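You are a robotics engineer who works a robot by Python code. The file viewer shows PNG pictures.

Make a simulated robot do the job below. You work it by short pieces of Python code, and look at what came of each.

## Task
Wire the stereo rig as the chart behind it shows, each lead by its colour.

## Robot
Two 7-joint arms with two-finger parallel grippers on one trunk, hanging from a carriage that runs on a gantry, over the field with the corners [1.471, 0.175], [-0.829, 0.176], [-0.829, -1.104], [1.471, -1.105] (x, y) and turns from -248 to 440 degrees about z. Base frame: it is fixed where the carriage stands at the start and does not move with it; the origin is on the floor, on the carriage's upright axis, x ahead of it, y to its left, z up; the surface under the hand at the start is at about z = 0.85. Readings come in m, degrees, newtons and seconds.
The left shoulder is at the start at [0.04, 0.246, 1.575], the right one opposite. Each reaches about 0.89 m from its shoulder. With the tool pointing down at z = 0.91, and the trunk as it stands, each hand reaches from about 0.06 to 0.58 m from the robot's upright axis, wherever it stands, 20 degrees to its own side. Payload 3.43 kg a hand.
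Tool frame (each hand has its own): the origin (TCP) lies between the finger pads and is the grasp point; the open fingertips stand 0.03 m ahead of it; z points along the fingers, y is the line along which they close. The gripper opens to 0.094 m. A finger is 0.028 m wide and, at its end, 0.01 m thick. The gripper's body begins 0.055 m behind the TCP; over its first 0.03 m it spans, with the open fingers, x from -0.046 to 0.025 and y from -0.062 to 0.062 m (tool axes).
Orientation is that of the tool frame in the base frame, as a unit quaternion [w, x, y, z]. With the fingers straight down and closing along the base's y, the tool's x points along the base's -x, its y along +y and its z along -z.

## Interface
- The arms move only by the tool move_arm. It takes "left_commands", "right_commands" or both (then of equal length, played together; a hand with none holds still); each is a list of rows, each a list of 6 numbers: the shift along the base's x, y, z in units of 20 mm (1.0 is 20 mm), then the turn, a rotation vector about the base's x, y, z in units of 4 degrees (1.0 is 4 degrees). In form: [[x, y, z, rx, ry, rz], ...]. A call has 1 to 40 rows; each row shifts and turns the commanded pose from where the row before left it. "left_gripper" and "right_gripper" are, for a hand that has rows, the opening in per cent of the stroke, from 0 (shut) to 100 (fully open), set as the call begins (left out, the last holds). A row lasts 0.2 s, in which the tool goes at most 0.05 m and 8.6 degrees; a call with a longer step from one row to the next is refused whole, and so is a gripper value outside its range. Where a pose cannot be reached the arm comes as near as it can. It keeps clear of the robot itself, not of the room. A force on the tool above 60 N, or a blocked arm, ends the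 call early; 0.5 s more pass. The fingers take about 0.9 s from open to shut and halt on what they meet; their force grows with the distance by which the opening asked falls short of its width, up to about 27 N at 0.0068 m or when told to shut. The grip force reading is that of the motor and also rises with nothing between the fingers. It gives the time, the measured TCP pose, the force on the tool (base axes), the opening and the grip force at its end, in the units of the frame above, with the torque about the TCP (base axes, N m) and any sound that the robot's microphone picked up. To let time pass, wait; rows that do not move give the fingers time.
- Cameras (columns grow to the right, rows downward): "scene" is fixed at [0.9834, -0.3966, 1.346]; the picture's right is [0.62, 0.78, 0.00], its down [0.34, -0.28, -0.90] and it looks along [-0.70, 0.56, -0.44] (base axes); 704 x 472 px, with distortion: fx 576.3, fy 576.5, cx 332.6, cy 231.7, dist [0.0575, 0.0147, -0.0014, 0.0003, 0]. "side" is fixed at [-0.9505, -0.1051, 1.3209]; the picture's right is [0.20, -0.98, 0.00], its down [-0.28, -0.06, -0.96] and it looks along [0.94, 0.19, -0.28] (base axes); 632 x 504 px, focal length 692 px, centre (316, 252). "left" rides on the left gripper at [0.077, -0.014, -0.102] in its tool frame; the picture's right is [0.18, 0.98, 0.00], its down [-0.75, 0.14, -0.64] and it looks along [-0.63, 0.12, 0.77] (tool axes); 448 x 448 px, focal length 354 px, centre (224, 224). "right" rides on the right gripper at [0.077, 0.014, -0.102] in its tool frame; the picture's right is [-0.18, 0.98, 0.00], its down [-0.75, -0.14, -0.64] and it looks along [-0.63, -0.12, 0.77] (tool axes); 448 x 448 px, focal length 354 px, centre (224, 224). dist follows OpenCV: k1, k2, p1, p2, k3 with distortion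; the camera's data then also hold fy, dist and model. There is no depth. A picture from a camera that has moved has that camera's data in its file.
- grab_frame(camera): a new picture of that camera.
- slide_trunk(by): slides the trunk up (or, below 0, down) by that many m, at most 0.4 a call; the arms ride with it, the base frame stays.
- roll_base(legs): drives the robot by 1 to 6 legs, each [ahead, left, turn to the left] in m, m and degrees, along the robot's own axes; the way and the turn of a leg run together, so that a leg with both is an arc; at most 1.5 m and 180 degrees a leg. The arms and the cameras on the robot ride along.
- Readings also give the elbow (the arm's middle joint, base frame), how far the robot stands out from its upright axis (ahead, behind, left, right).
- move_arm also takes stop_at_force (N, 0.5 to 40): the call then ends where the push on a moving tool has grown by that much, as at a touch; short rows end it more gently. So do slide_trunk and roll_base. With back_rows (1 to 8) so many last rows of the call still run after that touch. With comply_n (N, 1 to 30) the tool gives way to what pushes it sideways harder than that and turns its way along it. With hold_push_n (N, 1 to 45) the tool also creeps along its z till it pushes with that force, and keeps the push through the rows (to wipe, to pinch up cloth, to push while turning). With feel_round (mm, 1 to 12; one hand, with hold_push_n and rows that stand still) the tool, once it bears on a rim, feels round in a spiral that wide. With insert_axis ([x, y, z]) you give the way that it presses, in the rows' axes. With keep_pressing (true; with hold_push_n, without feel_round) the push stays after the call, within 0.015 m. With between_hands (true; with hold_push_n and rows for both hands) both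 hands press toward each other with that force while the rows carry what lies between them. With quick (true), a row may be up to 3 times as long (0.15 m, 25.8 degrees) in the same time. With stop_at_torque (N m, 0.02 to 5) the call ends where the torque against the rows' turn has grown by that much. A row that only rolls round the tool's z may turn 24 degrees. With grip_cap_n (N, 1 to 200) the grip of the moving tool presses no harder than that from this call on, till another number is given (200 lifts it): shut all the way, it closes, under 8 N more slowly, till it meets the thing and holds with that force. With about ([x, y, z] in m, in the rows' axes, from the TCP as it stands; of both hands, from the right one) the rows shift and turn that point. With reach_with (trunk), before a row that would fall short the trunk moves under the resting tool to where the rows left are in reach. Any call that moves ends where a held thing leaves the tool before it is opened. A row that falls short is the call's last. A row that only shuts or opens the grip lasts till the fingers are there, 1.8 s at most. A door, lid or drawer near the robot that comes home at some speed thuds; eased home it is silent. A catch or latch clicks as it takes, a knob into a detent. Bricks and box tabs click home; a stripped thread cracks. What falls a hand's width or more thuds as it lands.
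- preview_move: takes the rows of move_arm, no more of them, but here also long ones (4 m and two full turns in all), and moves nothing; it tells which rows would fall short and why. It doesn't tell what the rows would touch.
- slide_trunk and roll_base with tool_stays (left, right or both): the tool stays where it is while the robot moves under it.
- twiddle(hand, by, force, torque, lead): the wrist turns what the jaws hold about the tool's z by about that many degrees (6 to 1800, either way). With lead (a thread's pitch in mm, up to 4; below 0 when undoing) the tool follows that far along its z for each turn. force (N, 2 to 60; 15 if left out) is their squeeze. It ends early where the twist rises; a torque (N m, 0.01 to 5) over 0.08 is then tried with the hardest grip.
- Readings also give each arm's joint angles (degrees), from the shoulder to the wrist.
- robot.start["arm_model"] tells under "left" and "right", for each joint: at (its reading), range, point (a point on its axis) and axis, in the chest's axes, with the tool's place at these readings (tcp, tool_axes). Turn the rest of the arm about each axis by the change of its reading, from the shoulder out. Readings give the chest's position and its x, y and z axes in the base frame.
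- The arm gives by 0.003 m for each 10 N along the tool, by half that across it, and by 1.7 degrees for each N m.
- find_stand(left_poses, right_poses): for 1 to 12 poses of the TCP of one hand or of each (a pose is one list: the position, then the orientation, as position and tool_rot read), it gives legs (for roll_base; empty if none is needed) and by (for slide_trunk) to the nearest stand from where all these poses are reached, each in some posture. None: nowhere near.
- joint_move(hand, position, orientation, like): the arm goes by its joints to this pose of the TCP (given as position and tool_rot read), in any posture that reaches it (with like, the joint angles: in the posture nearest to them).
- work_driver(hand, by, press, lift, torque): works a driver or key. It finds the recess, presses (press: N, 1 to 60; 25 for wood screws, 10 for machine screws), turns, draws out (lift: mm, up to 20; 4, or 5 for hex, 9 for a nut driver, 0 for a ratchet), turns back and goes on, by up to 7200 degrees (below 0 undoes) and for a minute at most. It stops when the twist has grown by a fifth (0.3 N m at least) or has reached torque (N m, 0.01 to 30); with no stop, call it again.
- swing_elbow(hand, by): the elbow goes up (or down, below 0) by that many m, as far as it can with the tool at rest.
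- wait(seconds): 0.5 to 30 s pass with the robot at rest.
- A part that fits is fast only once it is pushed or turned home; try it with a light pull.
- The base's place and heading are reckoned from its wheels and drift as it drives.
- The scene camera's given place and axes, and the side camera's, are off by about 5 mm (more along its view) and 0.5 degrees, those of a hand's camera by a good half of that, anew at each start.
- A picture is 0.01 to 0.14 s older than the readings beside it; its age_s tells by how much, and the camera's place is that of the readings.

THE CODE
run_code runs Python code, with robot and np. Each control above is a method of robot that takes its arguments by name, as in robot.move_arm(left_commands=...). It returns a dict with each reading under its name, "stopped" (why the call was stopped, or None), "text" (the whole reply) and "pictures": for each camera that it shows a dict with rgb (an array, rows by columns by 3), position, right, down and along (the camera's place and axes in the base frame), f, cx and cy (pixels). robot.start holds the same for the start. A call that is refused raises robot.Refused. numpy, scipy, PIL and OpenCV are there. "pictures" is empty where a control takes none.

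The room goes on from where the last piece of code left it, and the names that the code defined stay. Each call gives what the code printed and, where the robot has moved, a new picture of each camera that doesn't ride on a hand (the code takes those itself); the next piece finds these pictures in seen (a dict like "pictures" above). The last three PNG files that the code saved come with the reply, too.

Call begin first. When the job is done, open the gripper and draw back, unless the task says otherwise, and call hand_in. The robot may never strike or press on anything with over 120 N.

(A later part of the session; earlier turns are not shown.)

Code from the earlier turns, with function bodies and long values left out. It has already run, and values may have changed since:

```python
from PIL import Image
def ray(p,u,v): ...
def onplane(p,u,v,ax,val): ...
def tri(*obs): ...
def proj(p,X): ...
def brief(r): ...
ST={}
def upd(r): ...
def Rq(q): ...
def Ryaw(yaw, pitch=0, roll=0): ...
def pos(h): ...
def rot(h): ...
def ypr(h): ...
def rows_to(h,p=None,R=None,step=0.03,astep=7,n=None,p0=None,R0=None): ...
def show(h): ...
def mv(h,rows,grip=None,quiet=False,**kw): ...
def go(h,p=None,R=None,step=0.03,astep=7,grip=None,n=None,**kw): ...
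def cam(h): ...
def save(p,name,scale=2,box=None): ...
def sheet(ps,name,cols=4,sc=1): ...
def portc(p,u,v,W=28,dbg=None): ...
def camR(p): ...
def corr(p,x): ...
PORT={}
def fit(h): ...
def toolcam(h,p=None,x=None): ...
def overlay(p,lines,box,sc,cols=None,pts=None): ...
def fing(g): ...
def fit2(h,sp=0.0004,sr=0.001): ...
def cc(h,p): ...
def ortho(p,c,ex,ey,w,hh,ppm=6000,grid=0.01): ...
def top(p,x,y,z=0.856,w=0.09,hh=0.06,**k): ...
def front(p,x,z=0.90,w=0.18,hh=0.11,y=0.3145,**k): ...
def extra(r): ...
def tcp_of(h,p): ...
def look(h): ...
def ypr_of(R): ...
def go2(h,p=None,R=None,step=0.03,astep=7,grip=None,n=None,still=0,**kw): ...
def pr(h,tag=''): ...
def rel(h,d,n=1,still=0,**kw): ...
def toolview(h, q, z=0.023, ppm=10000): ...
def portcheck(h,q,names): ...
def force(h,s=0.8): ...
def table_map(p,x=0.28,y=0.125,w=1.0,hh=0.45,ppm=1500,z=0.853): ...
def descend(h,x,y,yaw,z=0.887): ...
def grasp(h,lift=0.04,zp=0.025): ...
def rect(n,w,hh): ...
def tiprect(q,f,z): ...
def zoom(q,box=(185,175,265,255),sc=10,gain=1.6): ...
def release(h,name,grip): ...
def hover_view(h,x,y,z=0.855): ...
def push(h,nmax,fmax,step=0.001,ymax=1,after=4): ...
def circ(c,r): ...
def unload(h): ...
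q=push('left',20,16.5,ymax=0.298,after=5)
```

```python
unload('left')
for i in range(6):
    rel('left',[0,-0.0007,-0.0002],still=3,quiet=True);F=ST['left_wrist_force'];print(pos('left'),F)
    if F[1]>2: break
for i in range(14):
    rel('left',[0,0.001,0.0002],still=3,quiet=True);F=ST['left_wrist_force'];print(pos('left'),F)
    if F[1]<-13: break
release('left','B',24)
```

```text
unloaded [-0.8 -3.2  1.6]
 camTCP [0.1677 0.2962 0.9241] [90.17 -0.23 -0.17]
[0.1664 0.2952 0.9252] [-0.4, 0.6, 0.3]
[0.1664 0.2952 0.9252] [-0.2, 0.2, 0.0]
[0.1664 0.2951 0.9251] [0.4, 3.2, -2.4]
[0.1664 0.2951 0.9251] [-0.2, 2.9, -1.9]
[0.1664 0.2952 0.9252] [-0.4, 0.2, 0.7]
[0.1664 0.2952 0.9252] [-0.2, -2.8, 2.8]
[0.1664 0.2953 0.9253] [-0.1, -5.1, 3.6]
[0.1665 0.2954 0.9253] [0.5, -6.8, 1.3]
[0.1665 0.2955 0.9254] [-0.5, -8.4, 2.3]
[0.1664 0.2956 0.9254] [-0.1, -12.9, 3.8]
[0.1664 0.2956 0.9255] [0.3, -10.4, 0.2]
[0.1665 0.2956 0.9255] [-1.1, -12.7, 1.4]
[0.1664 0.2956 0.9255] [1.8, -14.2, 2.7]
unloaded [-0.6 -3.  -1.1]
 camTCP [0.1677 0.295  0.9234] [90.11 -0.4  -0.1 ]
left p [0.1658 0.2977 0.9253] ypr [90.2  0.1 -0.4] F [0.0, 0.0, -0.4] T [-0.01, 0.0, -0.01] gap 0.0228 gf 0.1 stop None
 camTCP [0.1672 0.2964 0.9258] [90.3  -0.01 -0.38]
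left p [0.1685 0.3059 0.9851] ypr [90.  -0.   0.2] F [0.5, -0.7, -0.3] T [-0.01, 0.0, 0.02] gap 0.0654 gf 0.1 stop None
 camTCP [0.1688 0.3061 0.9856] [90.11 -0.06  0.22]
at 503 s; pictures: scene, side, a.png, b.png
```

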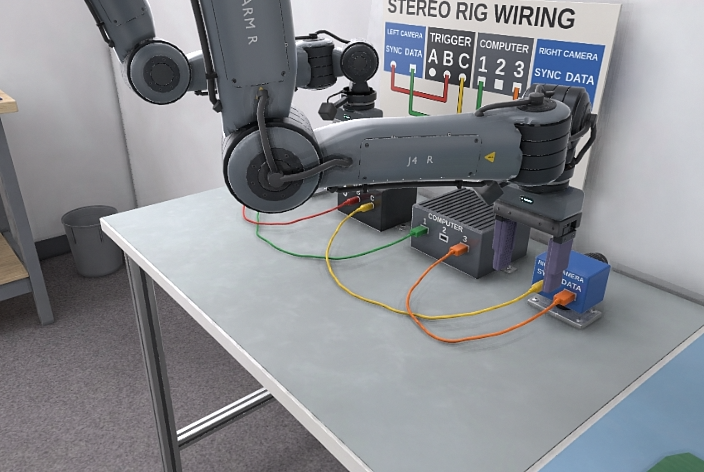

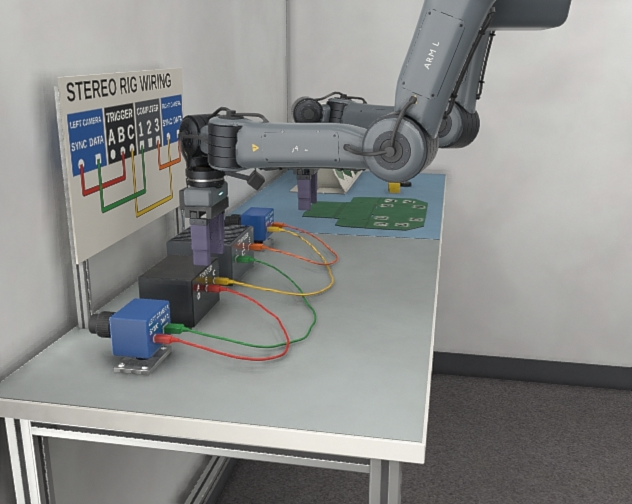

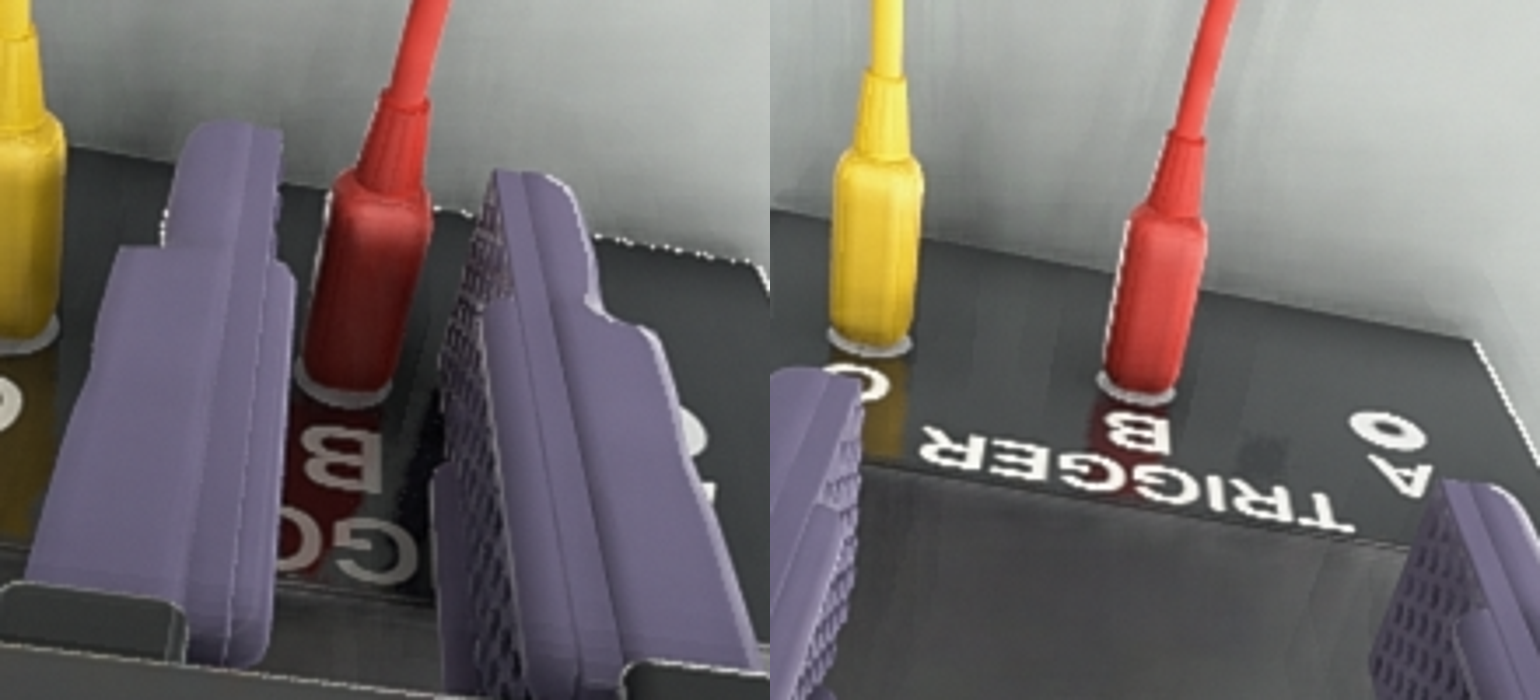

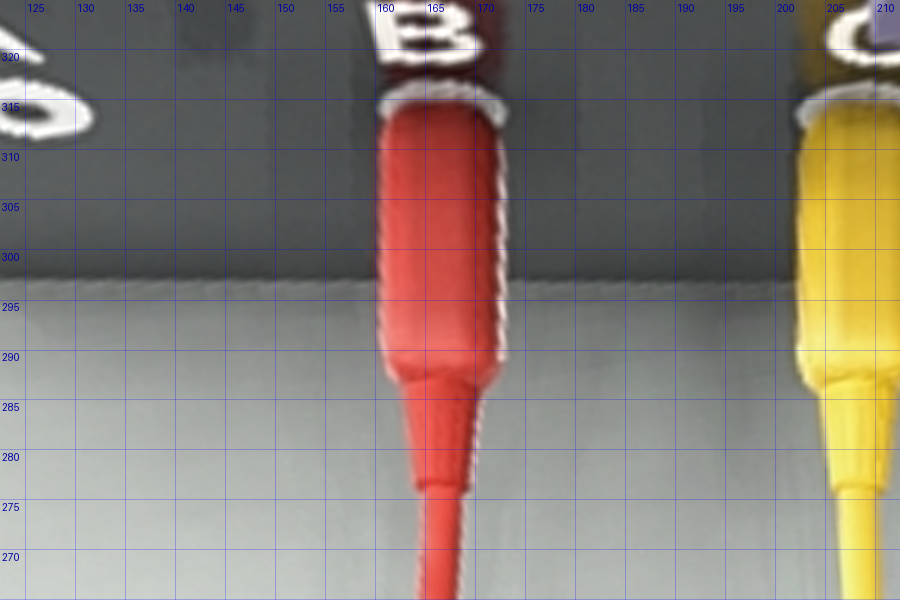

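```python
ims=[]
for h,x in(('left',0.188),('left',-0.042),('right',0.616),('right',0.396)):
    go2(h,[x,0.305,0.99],Ryaw(90),grip=100,still=2,quiet=True);q=look(h)
    ims.append(top(q,x,0.298,z=0.8985,w=0.13,hh=0.06,ppm=7000,grid=0.005))
sheet(ims,'a.png',cols=2)
```

```text
at 510 s; pictures: scene, side, a.png
```

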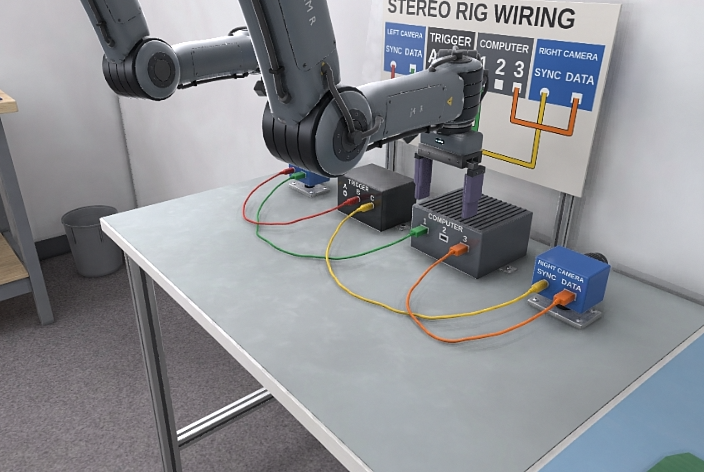

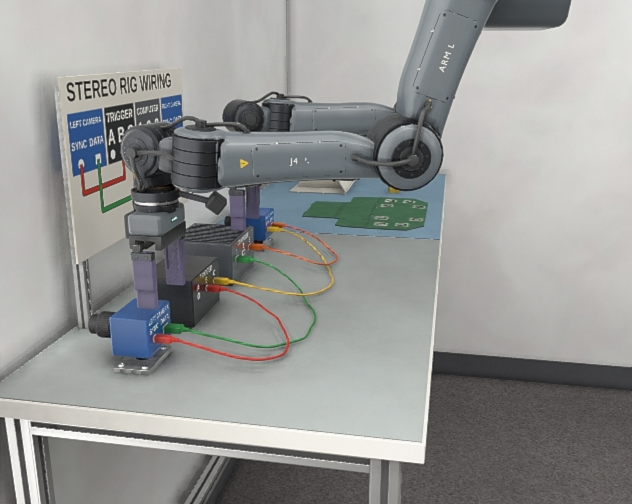

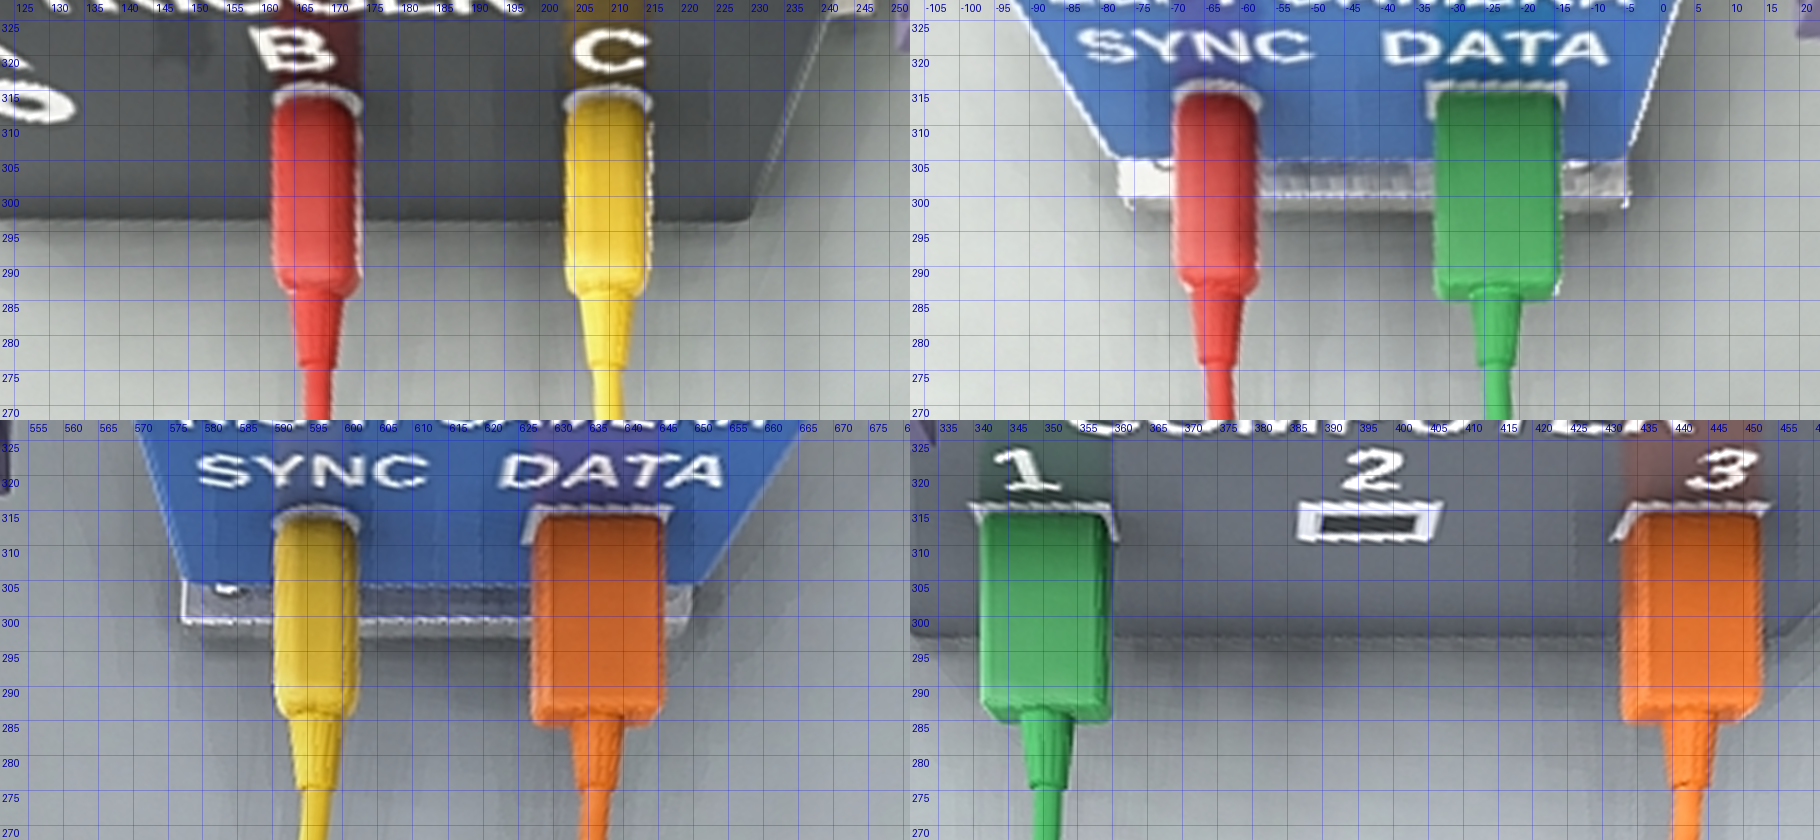

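```python
r=upd(robot.slide_trunk(by=0.11));extra(r)
r=upd(robot.roll_base(legs=[[-0.3,0,0]]));extra(r)
r=upd(robot.wait(seconds=3));extra(r)
show('left');show('right')
save(cam('scene'),'a.png',2.5,box=(200,0,704,400))
```

```text
left p [-0.0489  0.0056  1.1012] ypr [90.3  0.1 -0.2] F [0.3, -0.6, 0.5] T [-0.02, 0.01, 0.01] gap 0.094 gf 0.0 stop None
right p [0.3934 0.0074 1.1029] ypr [90.3  0.2 -0.2] F [0.4, 0.5, -0.1] T [-0.02, 0.0, 0.03] gap 0.0938 gf 0.0 stop None
at 517 s; pictures: scene, side, a.png
```

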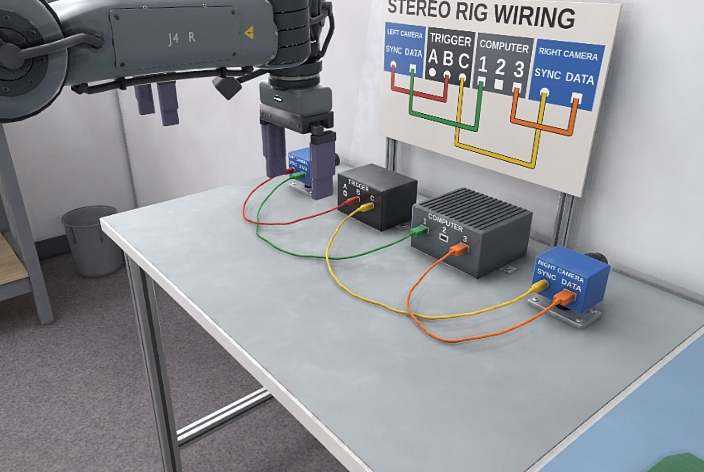

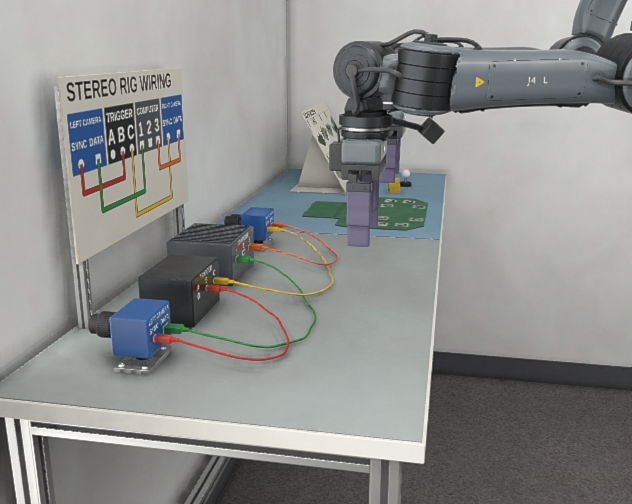

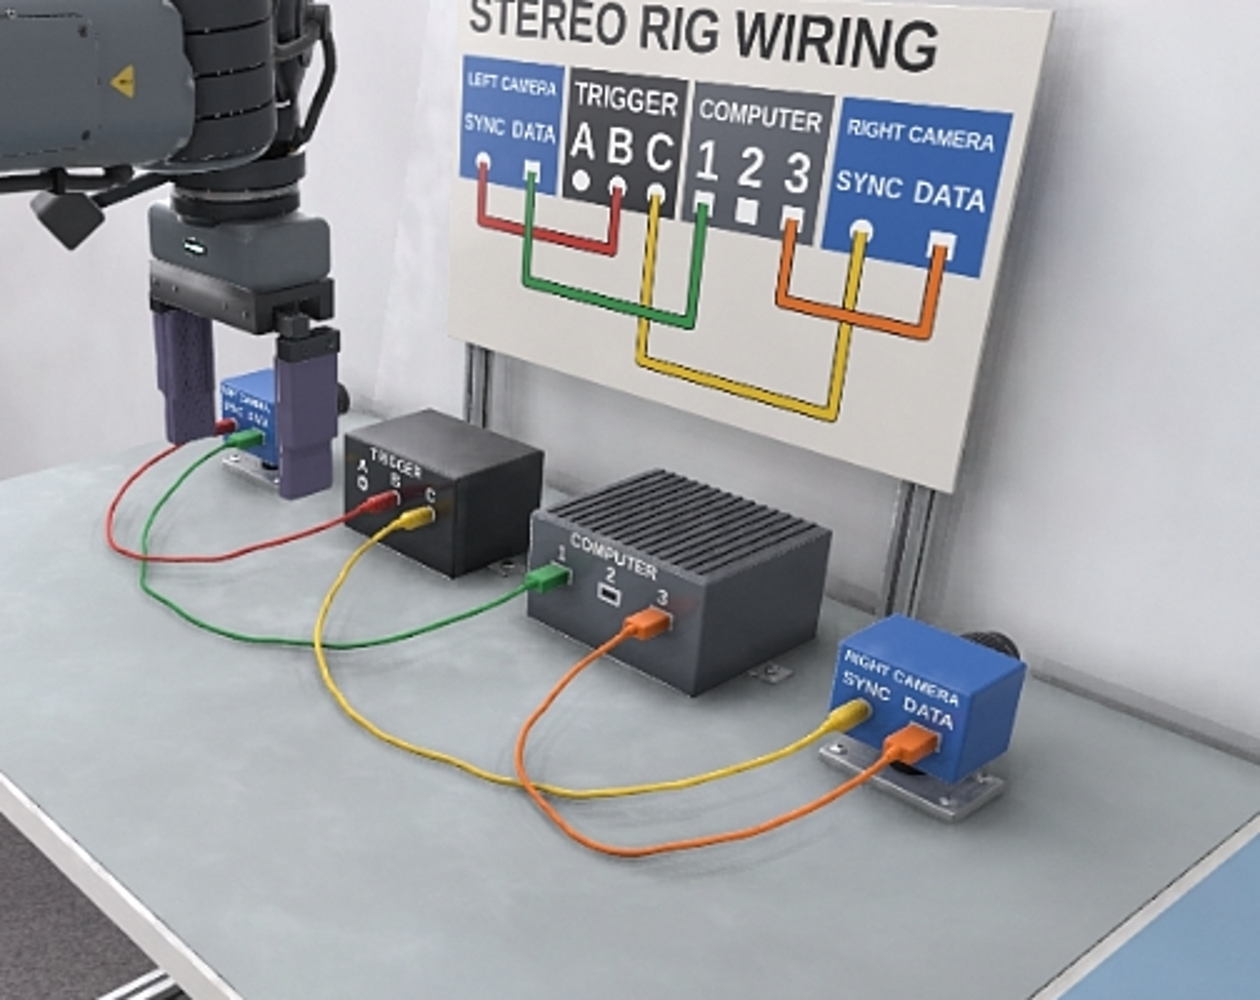

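Request:
hand_in()

```text
Handed in.
```

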